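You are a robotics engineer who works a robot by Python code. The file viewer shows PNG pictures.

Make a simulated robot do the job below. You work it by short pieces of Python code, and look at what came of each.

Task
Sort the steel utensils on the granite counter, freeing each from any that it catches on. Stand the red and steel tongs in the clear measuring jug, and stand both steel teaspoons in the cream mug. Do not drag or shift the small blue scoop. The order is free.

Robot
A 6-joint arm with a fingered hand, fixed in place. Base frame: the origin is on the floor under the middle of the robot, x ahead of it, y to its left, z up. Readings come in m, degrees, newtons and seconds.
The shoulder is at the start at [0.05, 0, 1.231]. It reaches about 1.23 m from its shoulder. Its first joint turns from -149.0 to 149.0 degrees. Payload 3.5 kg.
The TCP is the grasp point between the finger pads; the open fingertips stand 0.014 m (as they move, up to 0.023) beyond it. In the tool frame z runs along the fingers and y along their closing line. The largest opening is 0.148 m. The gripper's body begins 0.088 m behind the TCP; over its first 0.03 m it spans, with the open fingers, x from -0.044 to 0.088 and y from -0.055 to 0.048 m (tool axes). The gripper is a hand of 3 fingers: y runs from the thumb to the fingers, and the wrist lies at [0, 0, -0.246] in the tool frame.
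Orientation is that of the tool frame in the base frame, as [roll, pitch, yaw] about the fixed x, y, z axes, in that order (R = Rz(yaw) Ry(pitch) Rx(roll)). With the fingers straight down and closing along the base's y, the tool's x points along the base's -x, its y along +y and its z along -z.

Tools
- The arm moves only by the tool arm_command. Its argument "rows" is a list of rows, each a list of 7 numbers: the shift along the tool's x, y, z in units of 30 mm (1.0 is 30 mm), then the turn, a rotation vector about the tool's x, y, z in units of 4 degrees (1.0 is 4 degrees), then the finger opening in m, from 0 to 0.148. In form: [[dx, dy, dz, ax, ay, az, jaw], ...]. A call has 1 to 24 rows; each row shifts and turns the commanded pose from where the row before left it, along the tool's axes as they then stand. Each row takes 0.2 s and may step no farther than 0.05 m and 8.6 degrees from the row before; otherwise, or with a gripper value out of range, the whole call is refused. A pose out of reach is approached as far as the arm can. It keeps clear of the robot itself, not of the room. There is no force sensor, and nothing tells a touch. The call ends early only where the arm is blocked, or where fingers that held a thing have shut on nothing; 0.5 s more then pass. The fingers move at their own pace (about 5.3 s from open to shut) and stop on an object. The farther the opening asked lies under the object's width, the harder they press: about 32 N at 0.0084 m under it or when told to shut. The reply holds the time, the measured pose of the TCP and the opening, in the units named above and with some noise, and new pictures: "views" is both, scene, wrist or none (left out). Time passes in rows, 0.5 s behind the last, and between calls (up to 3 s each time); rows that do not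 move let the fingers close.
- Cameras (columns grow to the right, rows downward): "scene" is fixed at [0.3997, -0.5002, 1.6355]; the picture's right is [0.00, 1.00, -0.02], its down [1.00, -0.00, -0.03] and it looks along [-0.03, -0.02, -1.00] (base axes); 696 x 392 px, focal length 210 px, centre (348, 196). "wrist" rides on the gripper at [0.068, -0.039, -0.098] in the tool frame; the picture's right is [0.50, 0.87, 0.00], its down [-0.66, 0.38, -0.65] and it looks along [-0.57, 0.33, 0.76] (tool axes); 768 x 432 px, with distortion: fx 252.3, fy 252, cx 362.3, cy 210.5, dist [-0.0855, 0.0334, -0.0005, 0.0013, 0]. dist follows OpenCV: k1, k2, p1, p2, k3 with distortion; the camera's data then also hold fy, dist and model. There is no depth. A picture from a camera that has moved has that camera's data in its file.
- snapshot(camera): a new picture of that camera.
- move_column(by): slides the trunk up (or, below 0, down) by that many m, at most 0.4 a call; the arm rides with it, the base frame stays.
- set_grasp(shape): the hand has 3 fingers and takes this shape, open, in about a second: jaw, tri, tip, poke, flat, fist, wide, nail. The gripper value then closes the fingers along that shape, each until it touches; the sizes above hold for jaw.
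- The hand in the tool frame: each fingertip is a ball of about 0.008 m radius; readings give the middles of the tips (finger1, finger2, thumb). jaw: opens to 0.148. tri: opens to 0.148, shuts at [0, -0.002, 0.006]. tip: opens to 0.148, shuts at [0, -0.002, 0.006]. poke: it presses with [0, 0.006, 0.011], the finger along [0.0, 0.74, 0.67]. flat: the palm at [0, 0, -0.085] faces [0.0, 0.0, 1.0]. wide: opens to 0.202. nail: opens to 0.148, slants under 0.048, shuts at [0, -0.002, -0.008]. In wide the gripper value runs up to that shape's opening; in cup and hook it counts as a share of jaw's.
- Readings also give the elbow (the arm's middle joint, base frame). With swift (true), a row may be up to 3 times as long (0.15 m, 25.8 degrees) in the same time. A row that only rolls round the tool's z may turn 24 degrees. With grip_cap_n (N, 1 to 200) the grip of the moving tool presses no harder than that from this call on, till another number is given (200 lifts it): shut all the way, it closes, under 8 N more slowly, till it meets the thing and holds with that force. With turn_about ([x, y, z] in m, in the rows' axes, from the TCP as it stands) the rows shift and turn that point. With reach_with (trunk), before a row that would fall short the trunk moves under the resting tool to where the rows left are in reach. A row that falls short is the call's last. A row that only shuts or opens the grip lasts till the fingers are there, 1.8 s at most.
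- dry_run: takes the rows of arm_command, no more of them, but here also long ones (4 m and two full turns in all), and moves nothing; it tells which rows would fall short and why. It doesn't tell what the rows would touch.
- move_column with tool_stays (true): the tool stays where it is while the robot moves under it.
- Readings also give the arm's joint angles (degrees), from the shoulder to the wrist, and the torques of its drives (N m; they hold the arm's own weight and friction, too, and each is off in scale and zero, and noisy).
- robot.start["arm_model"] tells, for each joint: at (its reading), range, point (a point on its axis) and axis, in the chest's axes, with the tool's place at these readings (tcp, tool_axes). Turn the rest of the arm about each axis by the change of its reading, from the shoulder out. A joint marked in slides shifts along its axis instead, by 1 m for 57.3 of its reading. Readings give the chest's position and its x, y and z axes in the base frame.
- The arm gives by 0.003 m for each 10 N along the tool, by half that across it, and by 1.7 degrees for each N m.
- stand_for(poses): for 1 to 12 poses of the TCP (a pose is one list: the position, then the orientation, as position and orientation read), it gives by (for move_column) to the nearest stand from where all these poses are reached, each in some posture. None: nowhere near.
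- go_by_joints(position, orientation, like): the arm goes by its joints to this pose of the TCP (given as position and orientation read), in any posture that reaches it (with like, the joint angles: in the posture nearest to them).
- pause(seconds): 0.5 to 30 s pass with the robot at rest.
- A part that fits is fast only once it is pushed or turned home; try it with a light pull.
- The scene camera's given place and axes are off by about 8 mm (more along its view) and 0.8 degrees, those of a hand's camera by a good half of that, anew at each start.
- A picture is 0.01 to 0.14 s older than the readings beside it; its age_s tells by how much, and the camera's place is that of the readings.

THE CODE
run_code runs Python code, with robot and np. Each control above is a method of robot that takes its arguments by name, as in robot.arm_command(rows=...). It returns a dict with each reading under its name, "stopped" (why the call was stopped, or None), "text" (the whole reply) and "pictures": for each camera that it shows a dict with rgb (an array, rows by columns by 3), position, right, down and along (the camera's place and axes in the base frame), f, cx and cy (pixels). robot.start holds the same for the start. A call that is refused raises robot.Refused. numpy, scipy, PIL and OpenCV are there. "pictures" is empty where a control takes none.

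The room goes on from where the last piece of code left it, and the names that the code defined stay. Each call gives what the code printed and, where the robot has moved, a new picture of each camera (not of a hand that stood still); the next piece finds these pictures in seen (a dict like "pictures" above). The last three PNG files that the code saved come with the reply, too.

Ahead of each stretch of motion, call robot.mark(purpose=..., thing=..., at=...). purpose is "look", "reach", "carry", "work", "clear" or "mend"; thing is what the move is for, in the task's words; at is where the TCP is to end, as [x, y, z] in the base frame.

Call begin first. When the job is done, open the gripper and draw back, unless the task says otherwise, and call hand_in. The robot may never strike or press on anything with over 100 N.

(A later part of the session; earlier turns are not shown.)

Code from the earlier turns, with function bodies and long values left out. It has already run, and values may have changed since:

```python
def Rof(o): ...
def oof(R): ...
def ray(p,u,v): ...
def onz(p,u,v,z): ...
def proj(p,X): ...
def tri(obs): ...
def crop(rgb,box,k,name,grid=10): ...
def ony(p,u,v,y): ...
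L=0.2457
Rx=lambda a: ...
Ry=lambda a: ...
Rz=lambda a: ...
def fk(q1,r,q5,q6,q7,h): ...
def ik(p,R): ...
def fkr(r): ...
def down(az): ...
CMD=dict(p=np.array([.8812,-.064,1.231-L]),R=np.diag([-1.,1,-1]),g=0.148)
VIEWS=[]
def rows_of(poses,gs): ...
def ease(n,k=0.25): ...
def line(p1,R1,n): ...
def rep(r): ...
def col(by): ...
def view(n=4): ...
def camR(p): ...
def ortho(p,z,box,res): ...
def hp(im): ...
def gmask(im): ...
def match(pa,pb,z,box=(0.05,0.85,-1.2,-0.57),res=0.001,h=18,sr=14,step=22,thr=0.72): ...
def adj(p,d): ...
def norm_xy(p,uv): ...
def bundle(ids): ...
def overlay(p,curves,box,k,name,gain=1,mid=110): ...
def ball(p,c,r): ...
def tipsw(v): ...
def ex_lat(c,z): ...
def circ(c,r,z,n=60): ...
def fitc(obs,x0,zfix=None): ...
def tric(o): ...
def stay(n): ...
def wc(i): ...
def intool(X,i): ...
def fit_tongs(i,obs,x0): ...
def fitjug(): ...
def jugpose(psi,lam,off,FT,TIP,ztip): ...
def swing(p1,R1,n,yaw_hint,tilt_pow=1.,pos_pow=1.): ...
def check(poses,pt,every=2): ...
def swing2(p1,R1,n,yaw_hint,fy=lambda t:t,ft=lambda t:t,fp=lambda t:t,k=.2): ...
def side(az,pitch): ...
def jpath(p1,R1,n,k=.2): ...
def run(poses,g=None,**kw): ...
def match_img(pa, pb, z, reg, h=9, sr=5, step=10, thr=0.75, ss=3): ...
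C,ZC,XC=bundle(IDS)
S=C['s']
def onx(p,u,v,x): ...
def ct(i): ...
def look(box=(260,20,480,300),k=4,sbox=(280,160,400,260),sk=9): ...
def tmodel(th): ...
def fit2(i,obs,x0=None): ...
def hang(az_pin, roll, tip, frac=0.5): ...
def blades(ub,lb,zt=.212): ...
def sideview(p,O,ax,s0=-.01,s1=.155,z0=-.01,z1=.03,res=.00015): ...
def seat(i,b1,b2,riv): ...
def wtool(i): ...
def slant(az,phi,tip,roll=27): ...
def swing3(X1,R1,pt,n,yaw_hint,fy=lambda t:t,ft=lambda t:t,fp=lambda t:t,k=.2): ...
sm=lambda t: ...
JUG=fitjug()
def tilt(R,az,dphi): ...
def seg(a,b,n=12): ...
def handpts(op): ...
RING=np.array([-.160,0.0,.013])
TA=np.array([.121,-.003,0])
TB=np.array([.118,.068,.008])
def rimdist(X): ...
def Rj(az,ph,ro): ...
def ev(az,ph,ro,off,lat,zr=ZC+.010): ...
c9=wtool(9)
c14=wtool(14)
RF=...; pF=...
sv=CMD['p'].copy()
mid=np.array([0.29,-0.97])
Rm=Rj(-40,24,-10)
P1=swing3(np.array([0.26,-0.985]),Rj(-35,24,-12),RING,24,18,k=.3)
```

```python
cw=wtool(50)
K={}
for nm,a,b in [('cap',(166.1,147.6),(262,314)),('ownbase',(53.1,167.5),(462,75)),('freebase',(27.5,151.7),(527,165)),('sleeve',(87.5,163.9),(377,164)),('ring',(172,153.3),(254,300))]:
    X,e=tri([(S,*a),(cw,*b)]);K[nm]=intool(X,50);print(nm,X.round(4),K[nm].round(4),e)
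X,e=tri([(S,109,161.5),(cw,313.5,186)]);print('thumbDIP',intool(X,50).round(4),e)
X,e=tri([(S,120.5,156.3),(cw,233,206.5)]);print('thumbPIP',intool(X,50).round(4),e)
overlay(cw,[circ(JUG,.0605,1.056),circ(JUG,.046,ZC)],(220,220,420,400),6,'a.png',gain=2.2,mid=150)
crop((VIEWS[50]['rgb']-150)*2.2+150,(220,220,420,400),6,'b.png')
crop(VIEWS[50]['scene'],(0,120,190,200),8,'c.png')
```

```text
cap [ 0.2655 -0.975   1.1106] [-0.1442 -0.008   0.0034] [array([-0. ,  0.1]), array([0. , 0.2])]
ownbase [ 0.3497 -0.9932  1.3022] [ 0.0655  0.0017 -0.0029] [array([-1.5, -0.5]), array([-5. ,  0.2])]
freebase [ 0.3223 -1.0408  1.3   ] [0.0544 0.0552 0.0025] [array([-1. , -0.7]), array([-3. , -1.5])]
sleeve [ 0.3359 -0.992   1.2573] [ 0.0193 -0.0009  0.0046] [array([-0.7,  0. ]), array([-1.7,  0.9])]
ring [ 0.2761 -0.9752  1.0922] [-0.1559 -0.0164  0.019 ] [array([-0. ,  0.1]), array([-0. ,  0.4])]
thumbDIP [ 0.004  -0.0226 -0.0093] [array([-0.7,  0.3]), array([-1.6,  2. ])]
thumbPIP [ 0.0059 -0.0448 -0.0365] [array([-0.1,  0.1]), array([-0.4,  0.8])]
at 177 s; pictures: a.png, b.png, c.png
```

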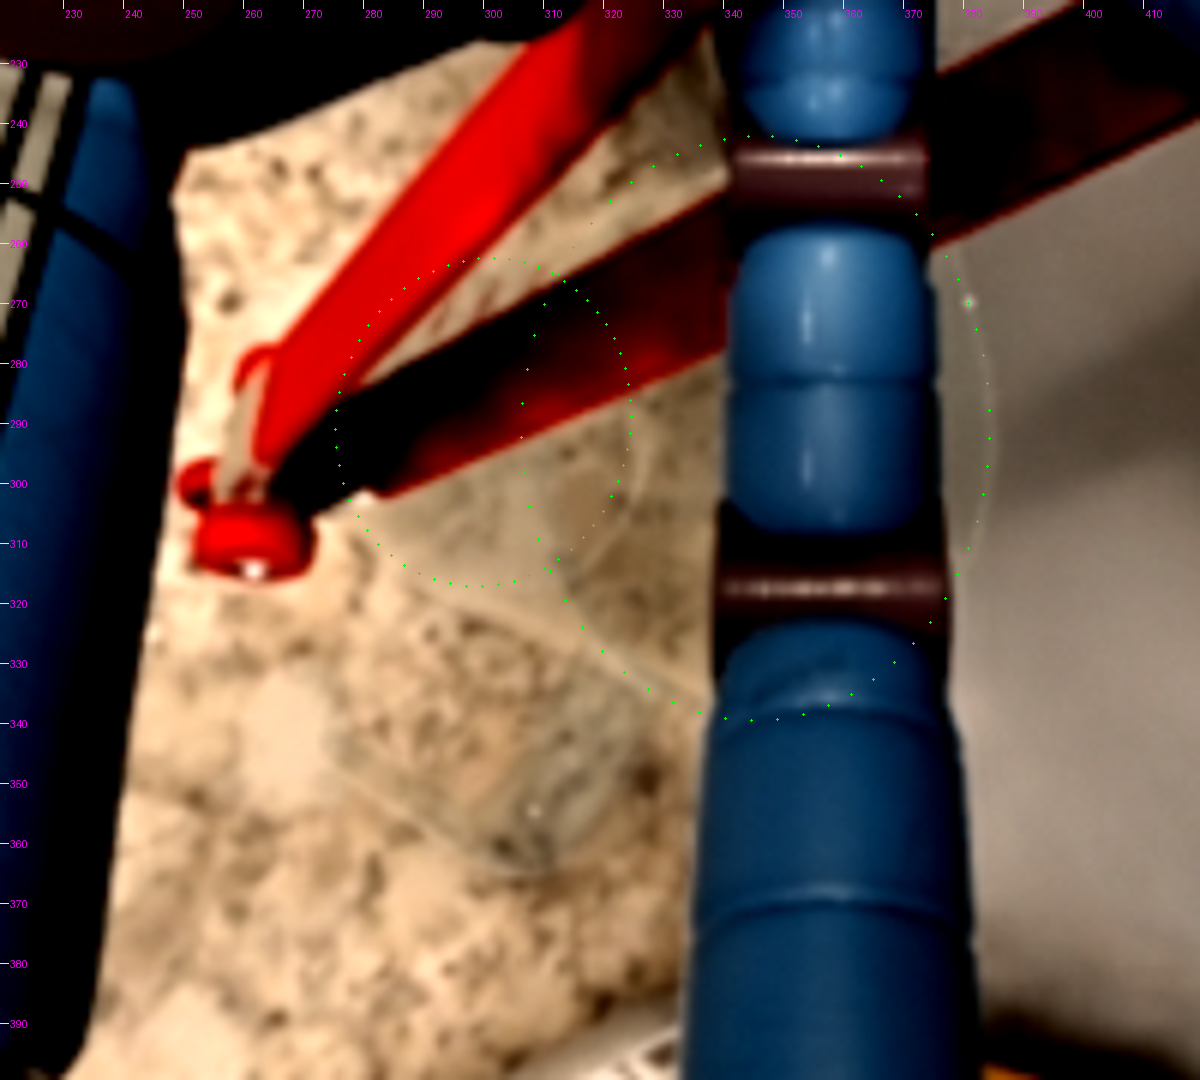

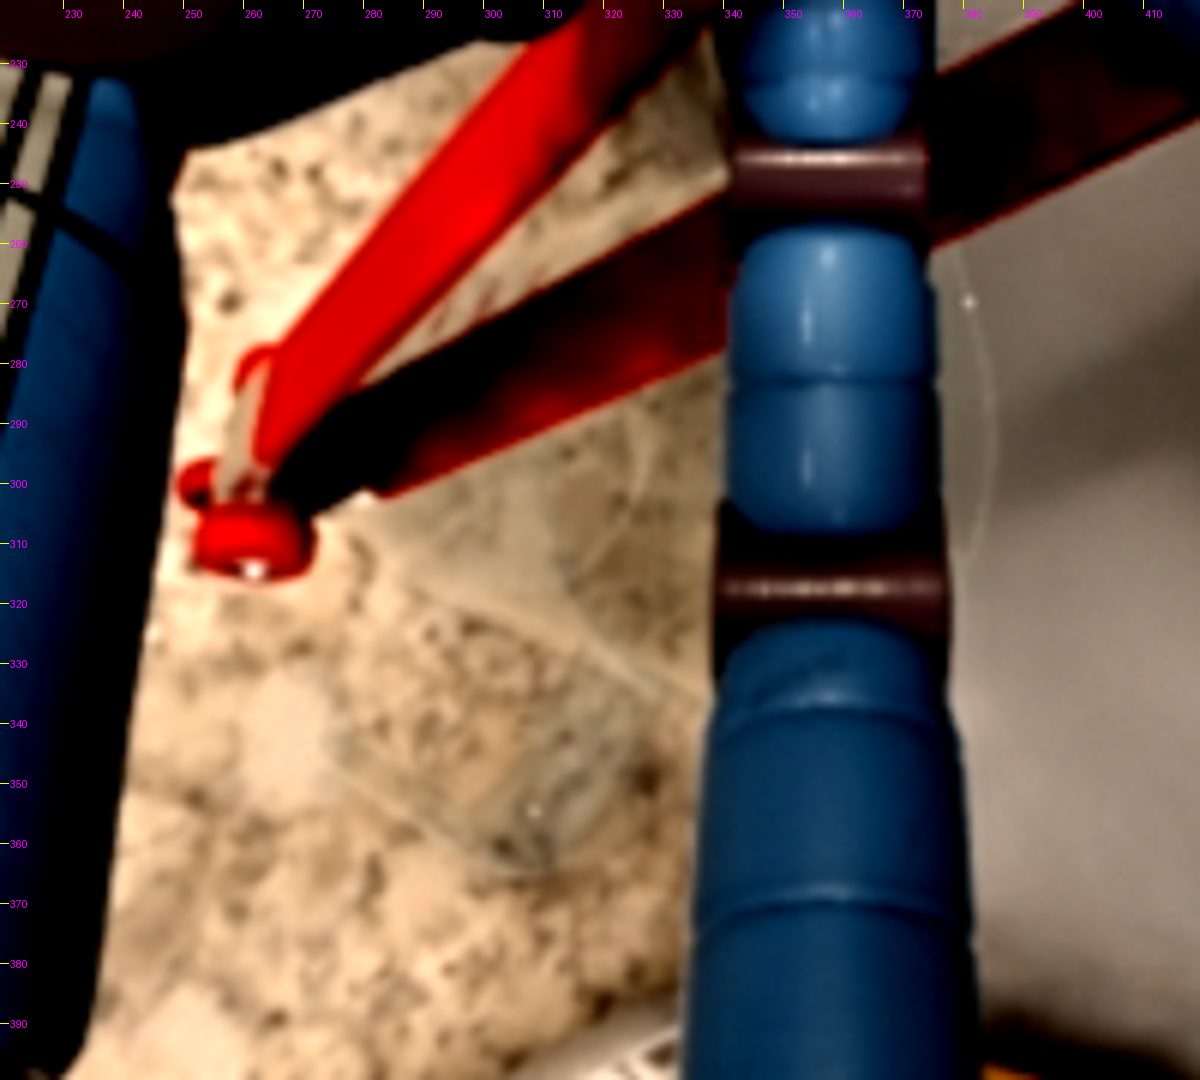

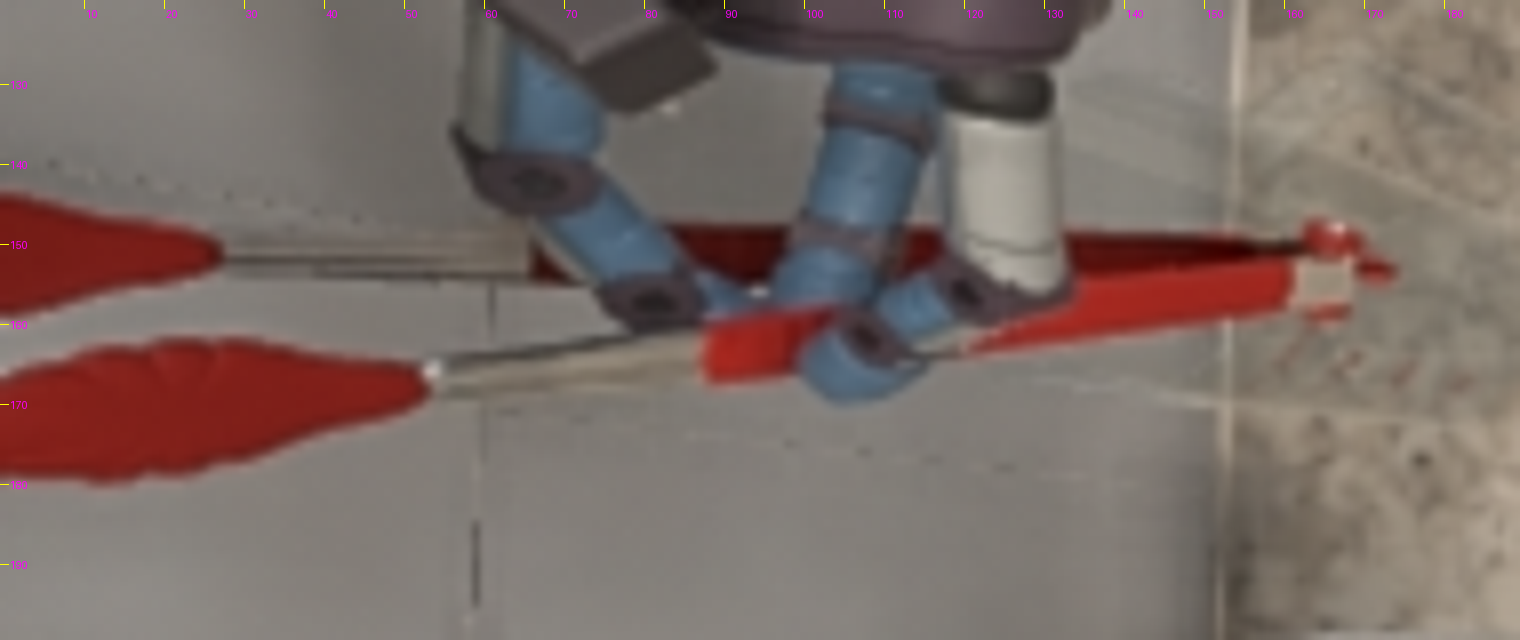

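```python
HINGE=np.array([-.143,-.011,.016]);RING=np.array([-.163,-.016,.018])
o,d=ray(ct(50),718,83);u=K['freebase']-HINGE;u/=np.linalg.norm(u)
t=np.linalg.lstsq(np.c_[d,-u],HINGE-o,rcond=None)[0];print(t,o+d*t[0],HINGE+u*t[1])
TB=HINGE+u*t[1];ua=K['ownbase']-HINGE;TA=HINGE+ua/np.linalg.norm(ua)*t[1];print(TA,TB)
for a in [(-30,26,-16,-.012,.012,ZC+.018),(-30,28,-16,-.016,.012,ZC+.018),(-30,26,-18,-.010,.016,ZC+.018),(-32,24,-18,-.004,.016,ZC+.018),(-32,22,-18,.002,.016,ZC+.018),(-32,22,-14,.002,.008,ZC+.018),(-28,22,-14,.002,.008,ZC+.018),(-28,24,-14,-.004,.008,ZC+.018)]: pF,RF=ev(*a)
```

```text
[0.1477 0.2644] [ 0.1057  0.0765 -0.005 ] [ 0.1072  0.0729 -0.0011]
[ 0.1199  0.005  -0.0078] [ 0.1072  0.0729 -0.0011]
-30 26 -16 -0.012 0.012 p [ 0.3   -1.108  1.08 ] arm r [0.046 0.05 ] clear [0.013 0.009 0.007] tips [ 0.352 -1.105  1.189] [ 0.325 -1.169  1.192] ik [ 86.65   1.    59.72 -60.39   0.1    1.19]
-30 28 -16 -0.016 0.012 p [ 0.301 -1.108  1.078] arm r [0.047 0.052] clear [0.011 0.007 0.005] tips [ 0.356 -1.108  1.185] [ 0.33  -1.172  1.188] ik [ 86.4    1.    57.45 -60.75   1.32   1.19]
-30 26 -18 -0.01 0.016 p [ 0.302 -1.107  1.079] arm r [0.048 0.052] clear [0.011 0.007 0.006] tips [ 0.356 -1.101  1.187] [ 0.33  -1.165  1.192] ik [ 86.52   1.    59.68 -60.28  -1.83   1.19]
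-32 24 -18 -0.004 0.016 p [ 0.302 -1.109  1.081] arm r [0.049 0.053] clear [0.013 0.009 0.008] tips [ 0.353 -1.103  1.19 ] [ 0.325 -1.166  1.195] ik [ 86.43   0.99  61.3  -57.9   -1.78   1.18]
-32 22 -18 0.002 0.016 p [ 0.303 -1.11   1.083] arm r [0.05  0.054] clear [0.014 0.011 0.009] tips [ 0.35  -1.101  1.193] [ 0.322 -1.164  1.199] ik [ 86.56   0.99  63.62 -57.48  -3.07   1.17]
-32 22 -14 0.002 0.008 p [ 0.302 -1.113  1.085] arm r [0.05  0.054] clear [0.015 0.012 0.011] tips [ 0.346 -1.112  1.197] [ 0.316 -1.174  1.198] ik [ 86.63   0.99  63.64 -57.54   0.89   1.18]
-28 22 -14 0.002 0.008 p [ 0.302 -1.109  1.085] arm r [0.05  0.054] clear [0.015 0.012 0.011] tips [ 0.346 -1.105  1.197] [ 0.321 -1.17   1.198] ik [ 87.08   1.    64.78 -61.55  -1.35   1.18]
-28 24 -14 -0.004 0.008 p [ 0.302 -1.109  1.083] arm r [0.049 0.053] clear [0.014 0.012 0.011] tips [ 0.349 -1.107  1.194] [ 0.324 -1.171  1.195] ik [ 86.94   1.01  62.54 -61.88  -0.24   1.18]
at 177 s; pictures: none, as the robot has not moved
```

```python
pF,RF=ev(-32,23,-17,-.004,.011,ZC+.018)
P2=line(pF,RF,12);check(P2,RING,3)
run(P2)
col(-.12)
v=look(box=(200,120,480,400),k=4,sbox=(50,90,220,210),sk=8)
overlay(wtool(51),[circ(JUG,.0605,1.056),circ(JUG,.046,ZC)],(200,120,480,400),4,'a.png',gain=1.4,mid=150)
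print('remaining',CMD['p'][2]-pF[2])
```

```text
-32 23 -17 -0.004 0.011 p [ 0.301 -1.106  1.083] arm r [0.048 0.05 ] clear [0.014 0.011 0.009] tips [ 0.35  -1.101  1.192] [ 0.321 -1.164  1.197] ik [ 86.55   0.99  62.48 -57.73  -1.45   1.18]
max step 0.013399381246107319 0.7613905074291031
[ 0.318 -1.007  1.243] [ 0.266 -0.996  1.088] [ 84.62   0.88  60.09 -54.08   5.82   1.34]
[ 0.311 -1.047  1.245] [ 0.258 -1.041  1.089] [ 85.44   0.93  61.12 -55.56   2.83   1.34]
[ 0.305 -1.086  1.246] [ 0.249 -1.087  1.091] [ 86.2    0.97  62.05 -57.01  -0.05   1.34]
[ 0.301 -1.106  1.247] [ 0.245 -1.109  1.092] [ 86.55   0.99  62.48 -57.73  -1.45   1.34]
every row is in reach
fingertips at the last pose, as now bent (base frame): [[0.307, -1.113, 1.249], [0.301, -1.113, 1.24], [0.311, -1.099, 1.24]]
t 179.9 stop None pos [0.3019, -1.1073, 1.2451] err mm [ 0.7 -1.3 -1.6] deg [ 0.3 -0.1 -0. ] gap 0.0063 
 q [86.5, 0.0, 15.5, 15.9, 62.4, -57.7, -1.1] tq [0.21, -0.01, 0.15, -0.36, 1.01, 0.41, -0.01] h 1.3423 tips [[0.0053, 0.0039, 0.0058], [-0.0057, 0.0039, 0.0043], [0.0002, -0.0123, 0.0049]]
t 181.9 stop None pos [0.3015, -1.1074, 1.1267] err mm [ 0.3 -1.4  0. ] deg [ 0.2 -0.2 -0. ] gap 0.0062 
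 q [86.5, 0.0, 15.6, 15.9, 62.5, -57.7, -1.1] tq [-0.41, -0.01, 0.16, 0.22, 0.96, 0.35, 0.02] h 1.2228 tips [[0.0053, 0.0039, 0.0058], [-0.0057, 0.0039, 0.0043], [0.0002, -0.0123, 0.0049]]
view 51 cam in tool [ 0.0689 -0.0375 -0.0948]
remaining 0.044126821581475184
at 182 s; pictures: scene, wrist, b.png, a.png
```

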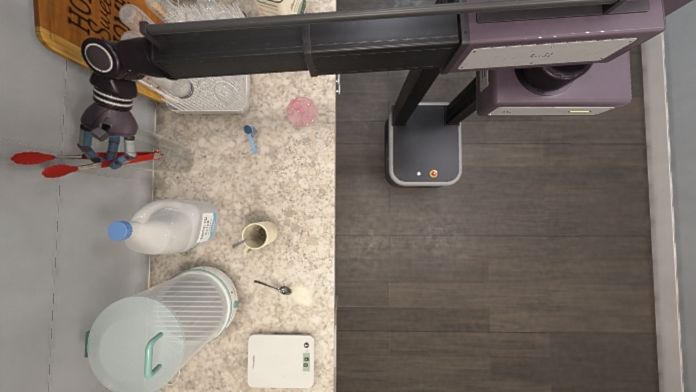

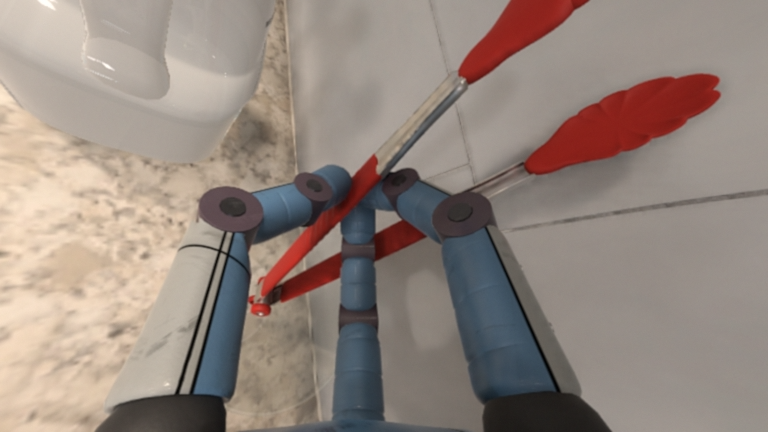

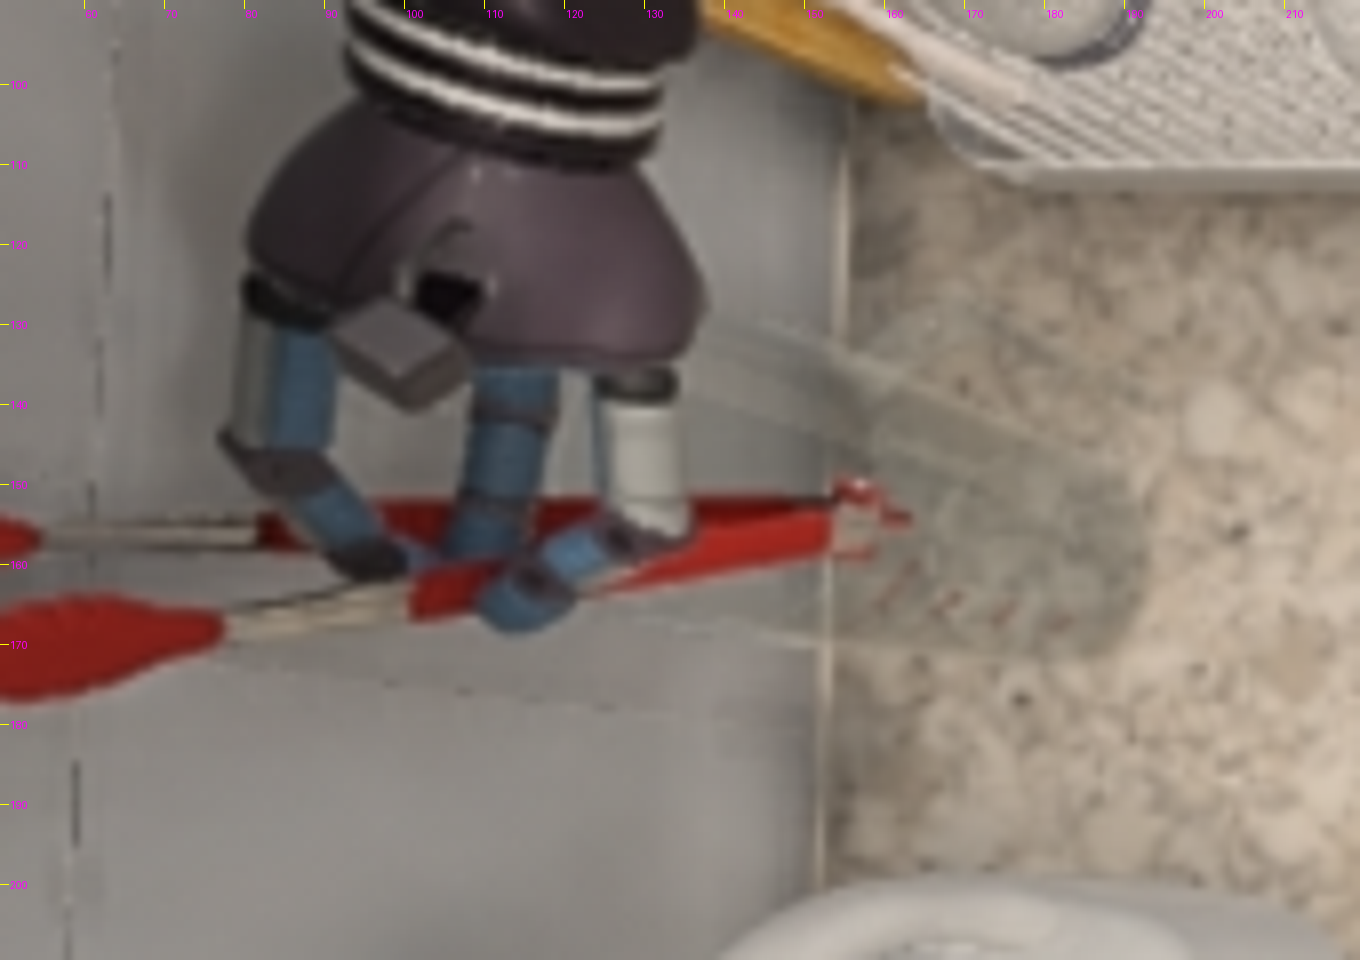

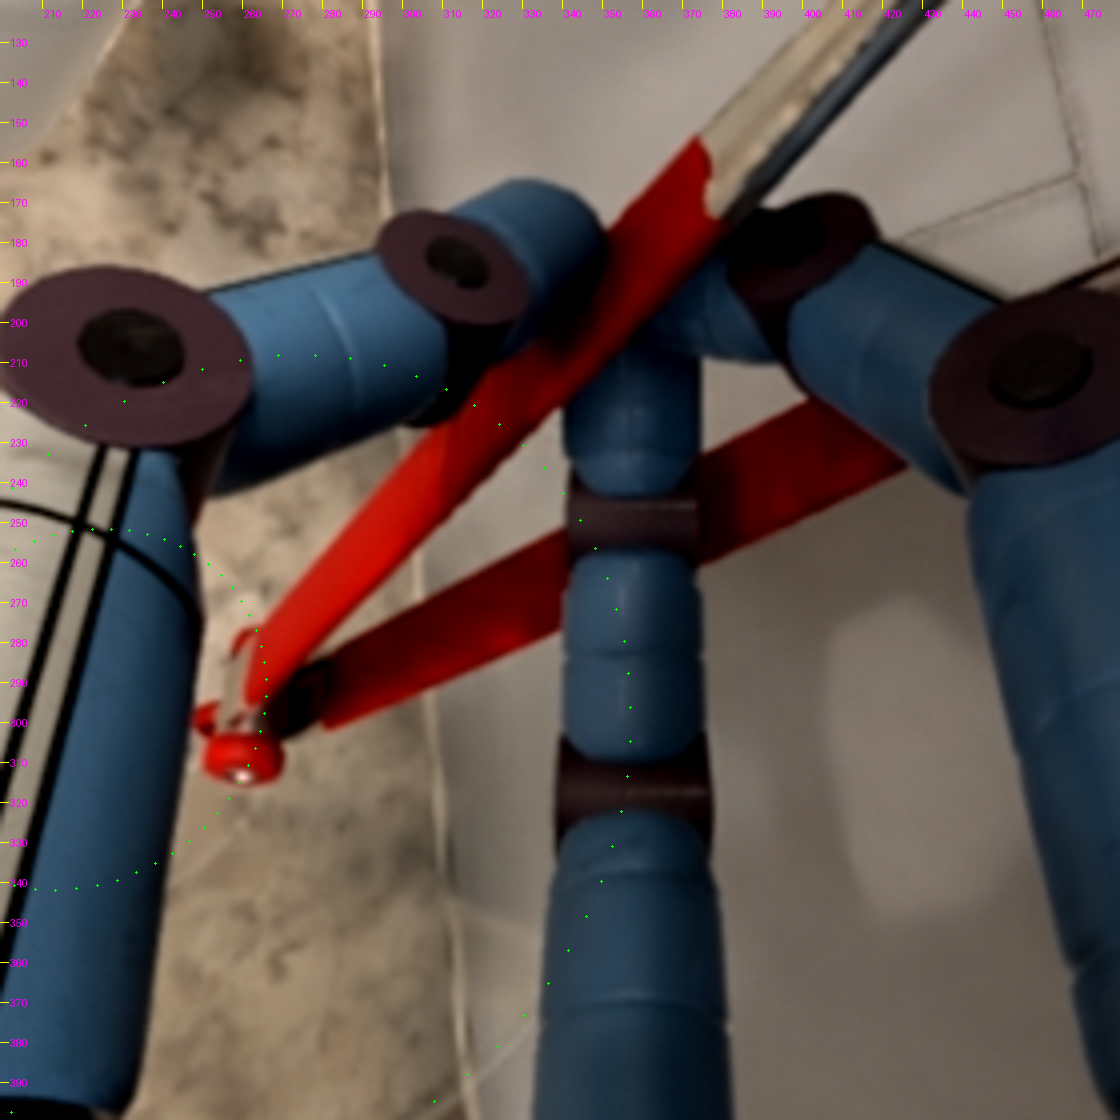

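```python
col(-.046)
v=look(box=(200,120,480,400),k=4,sbox=(50,90,220,210),sk=8)
overlay(wtool(52),[circ(JUG,.0605,1.056),circ(JUG,.046,ZC)],(100,100,480,432),3,'a.png',gain=1.4,mid=150)
```

```text
t 183.0 stop None pos [0.3023, -1.1067, 1.0797] err mm [ 1.1 -0.7 -1. ] deg [ 0.2 -0.2 -0. ] gap 0.0064 
 q [86.5, 0.0, 15.6, 15.9, 62.5, -57.7, -1.1] tq [0.38, -0.03, 0.16, 0.18, 1.01, 0.34, -0.02] h 1.1765 tips [[0.0053, 0.0045, 0.0048], [-0.0057, 0.0039, 0.0043], [0.0002, -0.0123, 0.0049]]
view 52 cam in tool [ 0.0677 -0.0374 -0.0948]
at 183 s; pictures: scene, wrist, b.png, a.png
```

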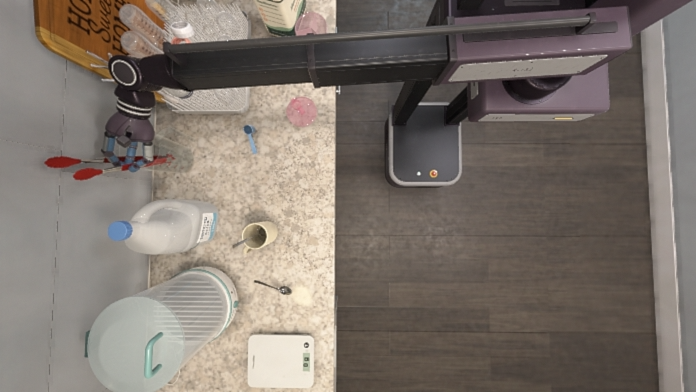

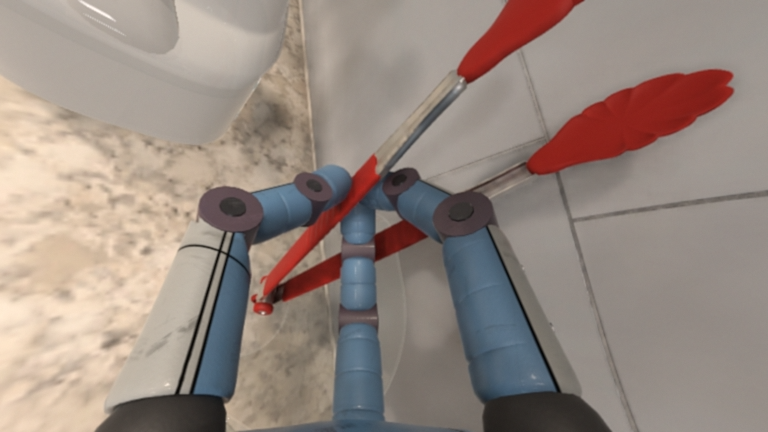

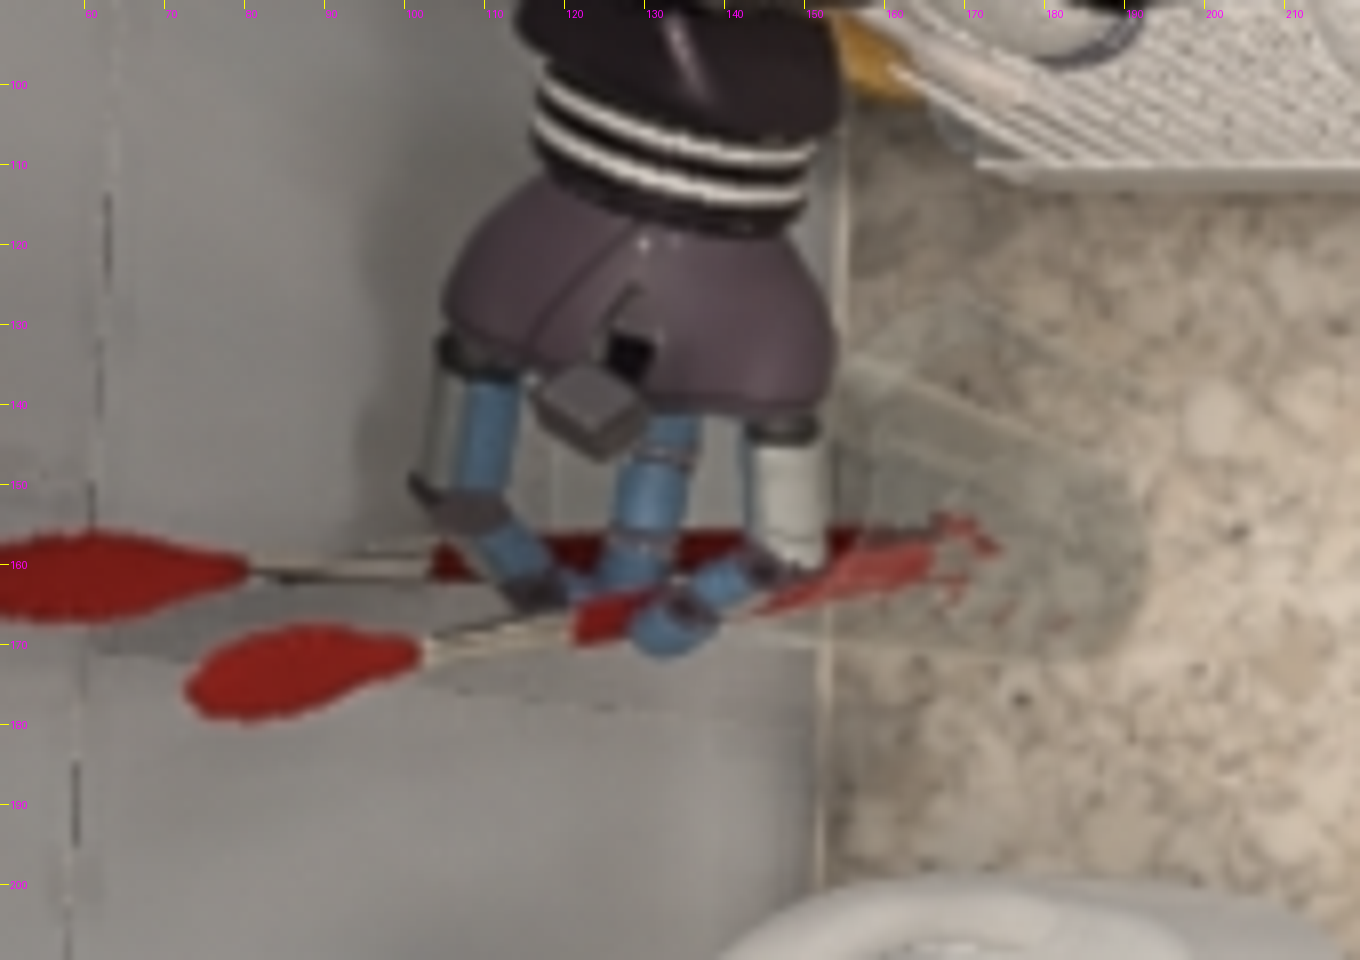

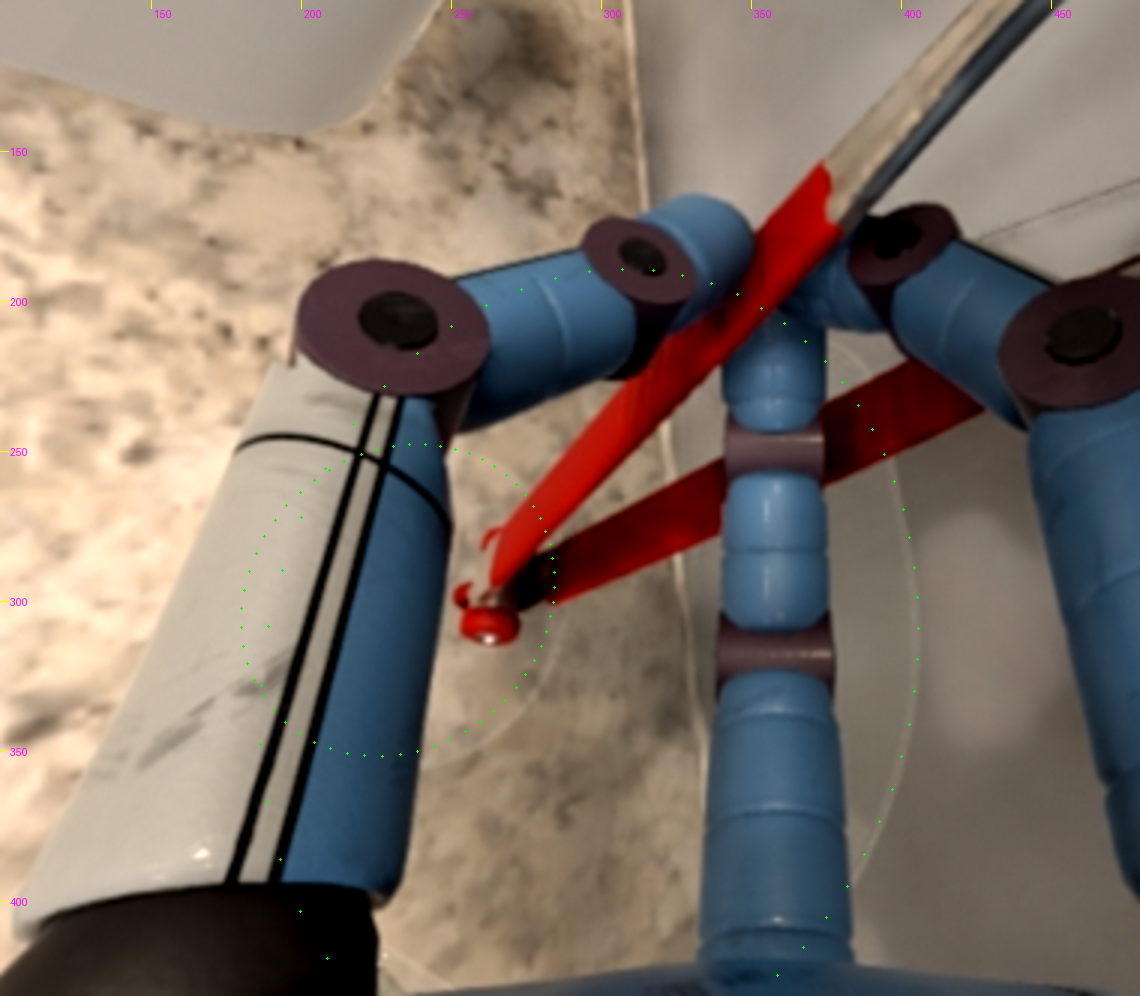

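```python
robot.mark(purpose='clear',thing='red and steel tongs',at=[0.25,-1.07,1.2])
run(stay(5),g=[.012,.016,.02,.025,.028])
v=look(box=(200,120,480,400),k=4,sbox=(30,90,220,210),sk=8)
overlay(wtool(53),[circ(JUG,.0605,1.056),circ(JUG,.046,ZC)],(100,50,530,432),3,'a.png',gain=1.4,mid=150)
```

```text
t 185.1 stop None pos [0.3019, -1.1075, 1.0803] err mm [ 0.7 -1.5 -0.4] deg [ 0.2 -0.1 -0. ] gap 0.0302 
 q [86.5, 0.0, 15.6, 15.9, 62.4, -57.7, -1.1] tq [-0.15, -0.03, -0.25, -0.19, 0.73, 0.17, 0.02] h 1.1769 tips [[0.0215, 0.0123, 0.0049], [-0.0197, 0.0106, 0.0061], [0.001, -0.0217, 0.0062]]
view 53 cam in tool [ 0.0688 -0.0371 -0.0963]
at 185 s; pictures: scene, wrist, b.png, a.png
```

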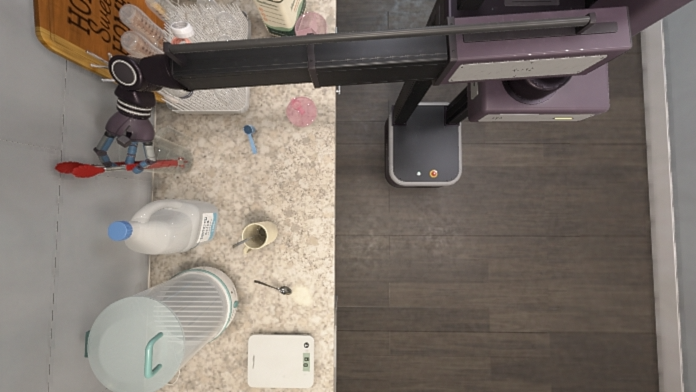

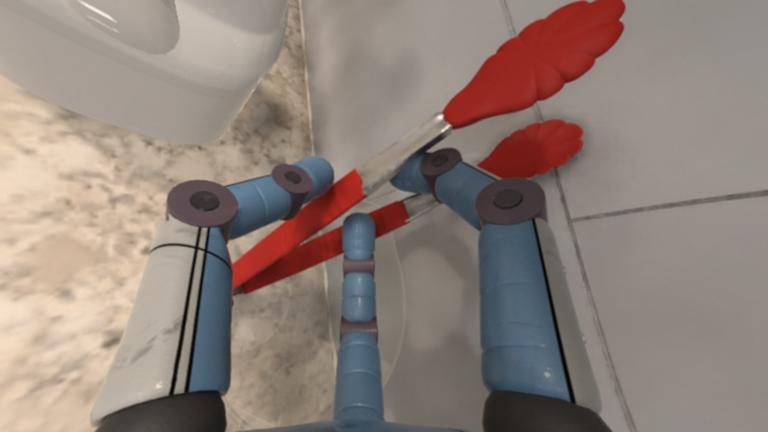

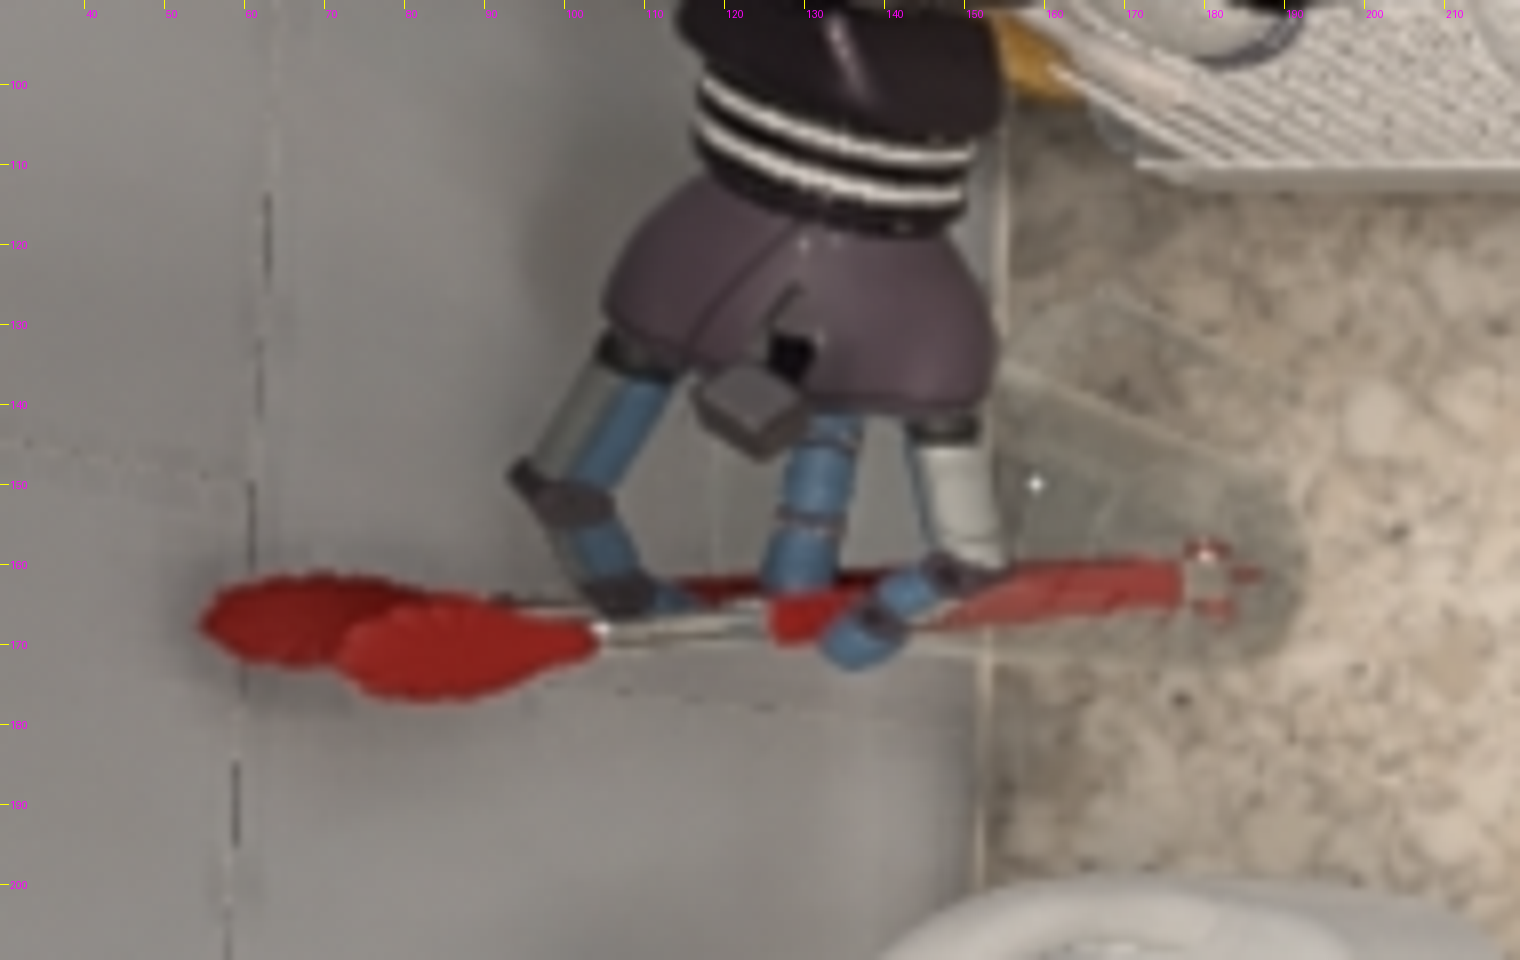

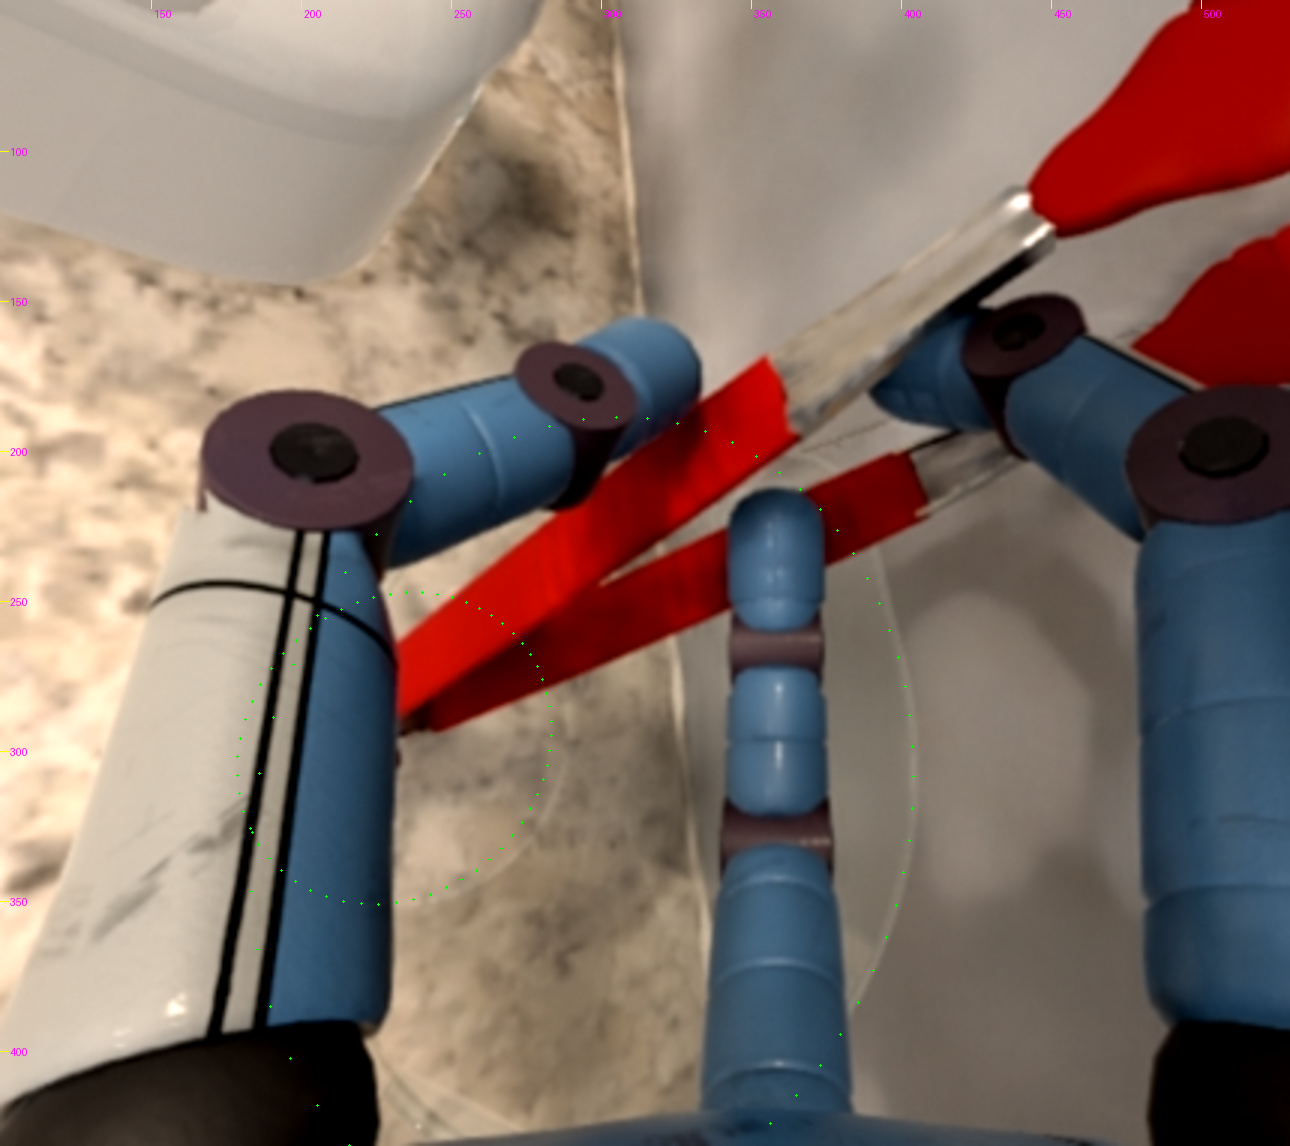

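```python
cw=wtool(53)
for nm,a,b in [('ownbase',(104.5,169.5),(447,120)),('owntip',(72.6,171.4),(622,3)),('freetip',(54.5,167.3),(583,138)),('sleeve',(125.8,167),(360,182)),('hinge',(180.4,162.3),(224,291))]:
    X,e=tri([(S,*a),(cw,*b)]);K[nm]=X;print(nm,X.round(4),intool(X,53).round(4),e)
for T in('owntip','freetip'):
    a,b=K['hinge'],K[T];x=a+(b-a)*(1.056-a[2])/(b[2]-a[2]);print(T,x,np.hypot(*(x[:2]-JUG[:2])))
print(np.hypot(*(K['hinge'][:2]-JUG[:2])), onz(S,187.2,161.5,ZC+.012))
```

```text
ownbase [ 0.3243 -1.117   1.1263] [0.0506 0.0113 0.0041] [array([-0.7, -0.3]), array([-3.4, -0.7])]
owntip [ 0.337  -1.1263  1.1789] [ 0.1025  0.0281 -0.002 ] [array([-0.6, -0.4]), array([-5.1, -1.1])]
freetip [ 0.3231 -1.195   1.1616] [0.0776 0.0891 0.0273] [array([-1.1, -1.1]), array([-4.9, -3.5])]
sleeve [ 0.311  -1.1093  1.0827] [ 0.0063 -0.0015  0.007 ] [array([-0.1,  0. ]), array([-0.4,  0.1])]
hinge [ 0.2647 -1.0868  0.9282] [-0.1506 -0.0431  0.0203] [array([ 0.2, -0.8]), array([ 0.7, -3.4])]
owntip [ 0.3015 -1.1069  1.056 ] 0.04764658614371379
freetip [ 0.2967 -1.146   1.056 ] 0.061325869736989926
0.018325959495855144 [ 0.2632 -1.0689  0.9217]
at 185 s; pictures: none, as the robot has not moved
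```

```python
R1=Rj(-32,18.5,-17);p1=CMD['p']-0.028*Rz(-32)[:,0]
P3=line(p1,R1,7)
Ph,rh=handpts(.014)
for p,R in P3:print(p.round(4),(RF.T@(p-CMD['p'])).round(4),(rimdist(p+Ph@R.T)-rh).min().round(4),(p-L*R[:,2]).round(3))
run(P3)
col(.12)
v=look(box=(100,60,560,432),k=3,sbox=(30,90,220,210),sk=8)
```

```text
[ 0.3    -1.1052  1.0817] [ 0.0003  0.0001 -0.0017] 0.0092 [ 0.108 -0.985  1.177]
[ 0.2962 -1.1029  1.0846] [ 0.0012  0.0004 -0.007 ] 0.0121 [ 0.103 -0.982  1.177]
[ 0.2918 -1.1001  1.0879] [ 0.0022  0.0007 -0.0131] 0.016 [ 0.097 -0.979  1.177]
[ 0.2873 -1.0973  1.0914] [ 0.0032  0.001  -0.0193] 0.02 [ 0.092 -0.975  1.177]
[ 0.2827 -1.0944  1.0948] [ 0.0043  0.0013 -0.0256] 0.0199 [ 0.086 -0.972  1.177]
[ 0.2788 -1.092   1.0977] [ 0.0051  0.0016 -0.031 ] 0.0193 [ 0.081 -0.969  1.177]
[ 0.2775 -1.0912  1.0987] [ 0.0054  0.0017 -0.0328] 0.0191 [ 0.08  -0.968  1.177]
t 187.0 stop None pos [0.2781, -1.0924, 1.0985] err mm [ 0.6 -1.2 -0.2] deg [ 0.1  0.1 -0. ] gap 0.029 
 q [88.2, 0.0, 15.0, 15.3, 67.9, -58.0, -4.9] tq [0.42, -0.01, 0.24, 0.23, 0.88, 0.15, -0.02] h 1.1769 tips [[0.0194, 0.0106, 0.0059], [-0.0197, 0.0106, 0.0061], [0.001, -0.0217, 0.0062]]
t 188.8 stop None pos [0.279, -1.0933, 1.2181] err mm [ 1.5 -2.1 -0.6] deg [ 0.1  0.2 -0.2] gap 0.029 
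 q [88.2, 0.0, 15.0, 15.3, 67.8, -58.0, -4.9] tq [-0.32, -0.02, 0.44, 0.31, 0.71, 0.15, 0.06] h 1.2966 tips [[0.0194, 0.0106, 0.0059], [-0.0197, 0.0106, 0.0061], [0.001, -0.0217, 0.0062]]
view 54 cam in tool [ 0.0687 -0.0366 -0.0954]
at 189 s; pictures: scene, wrist, a.png, b.png
```

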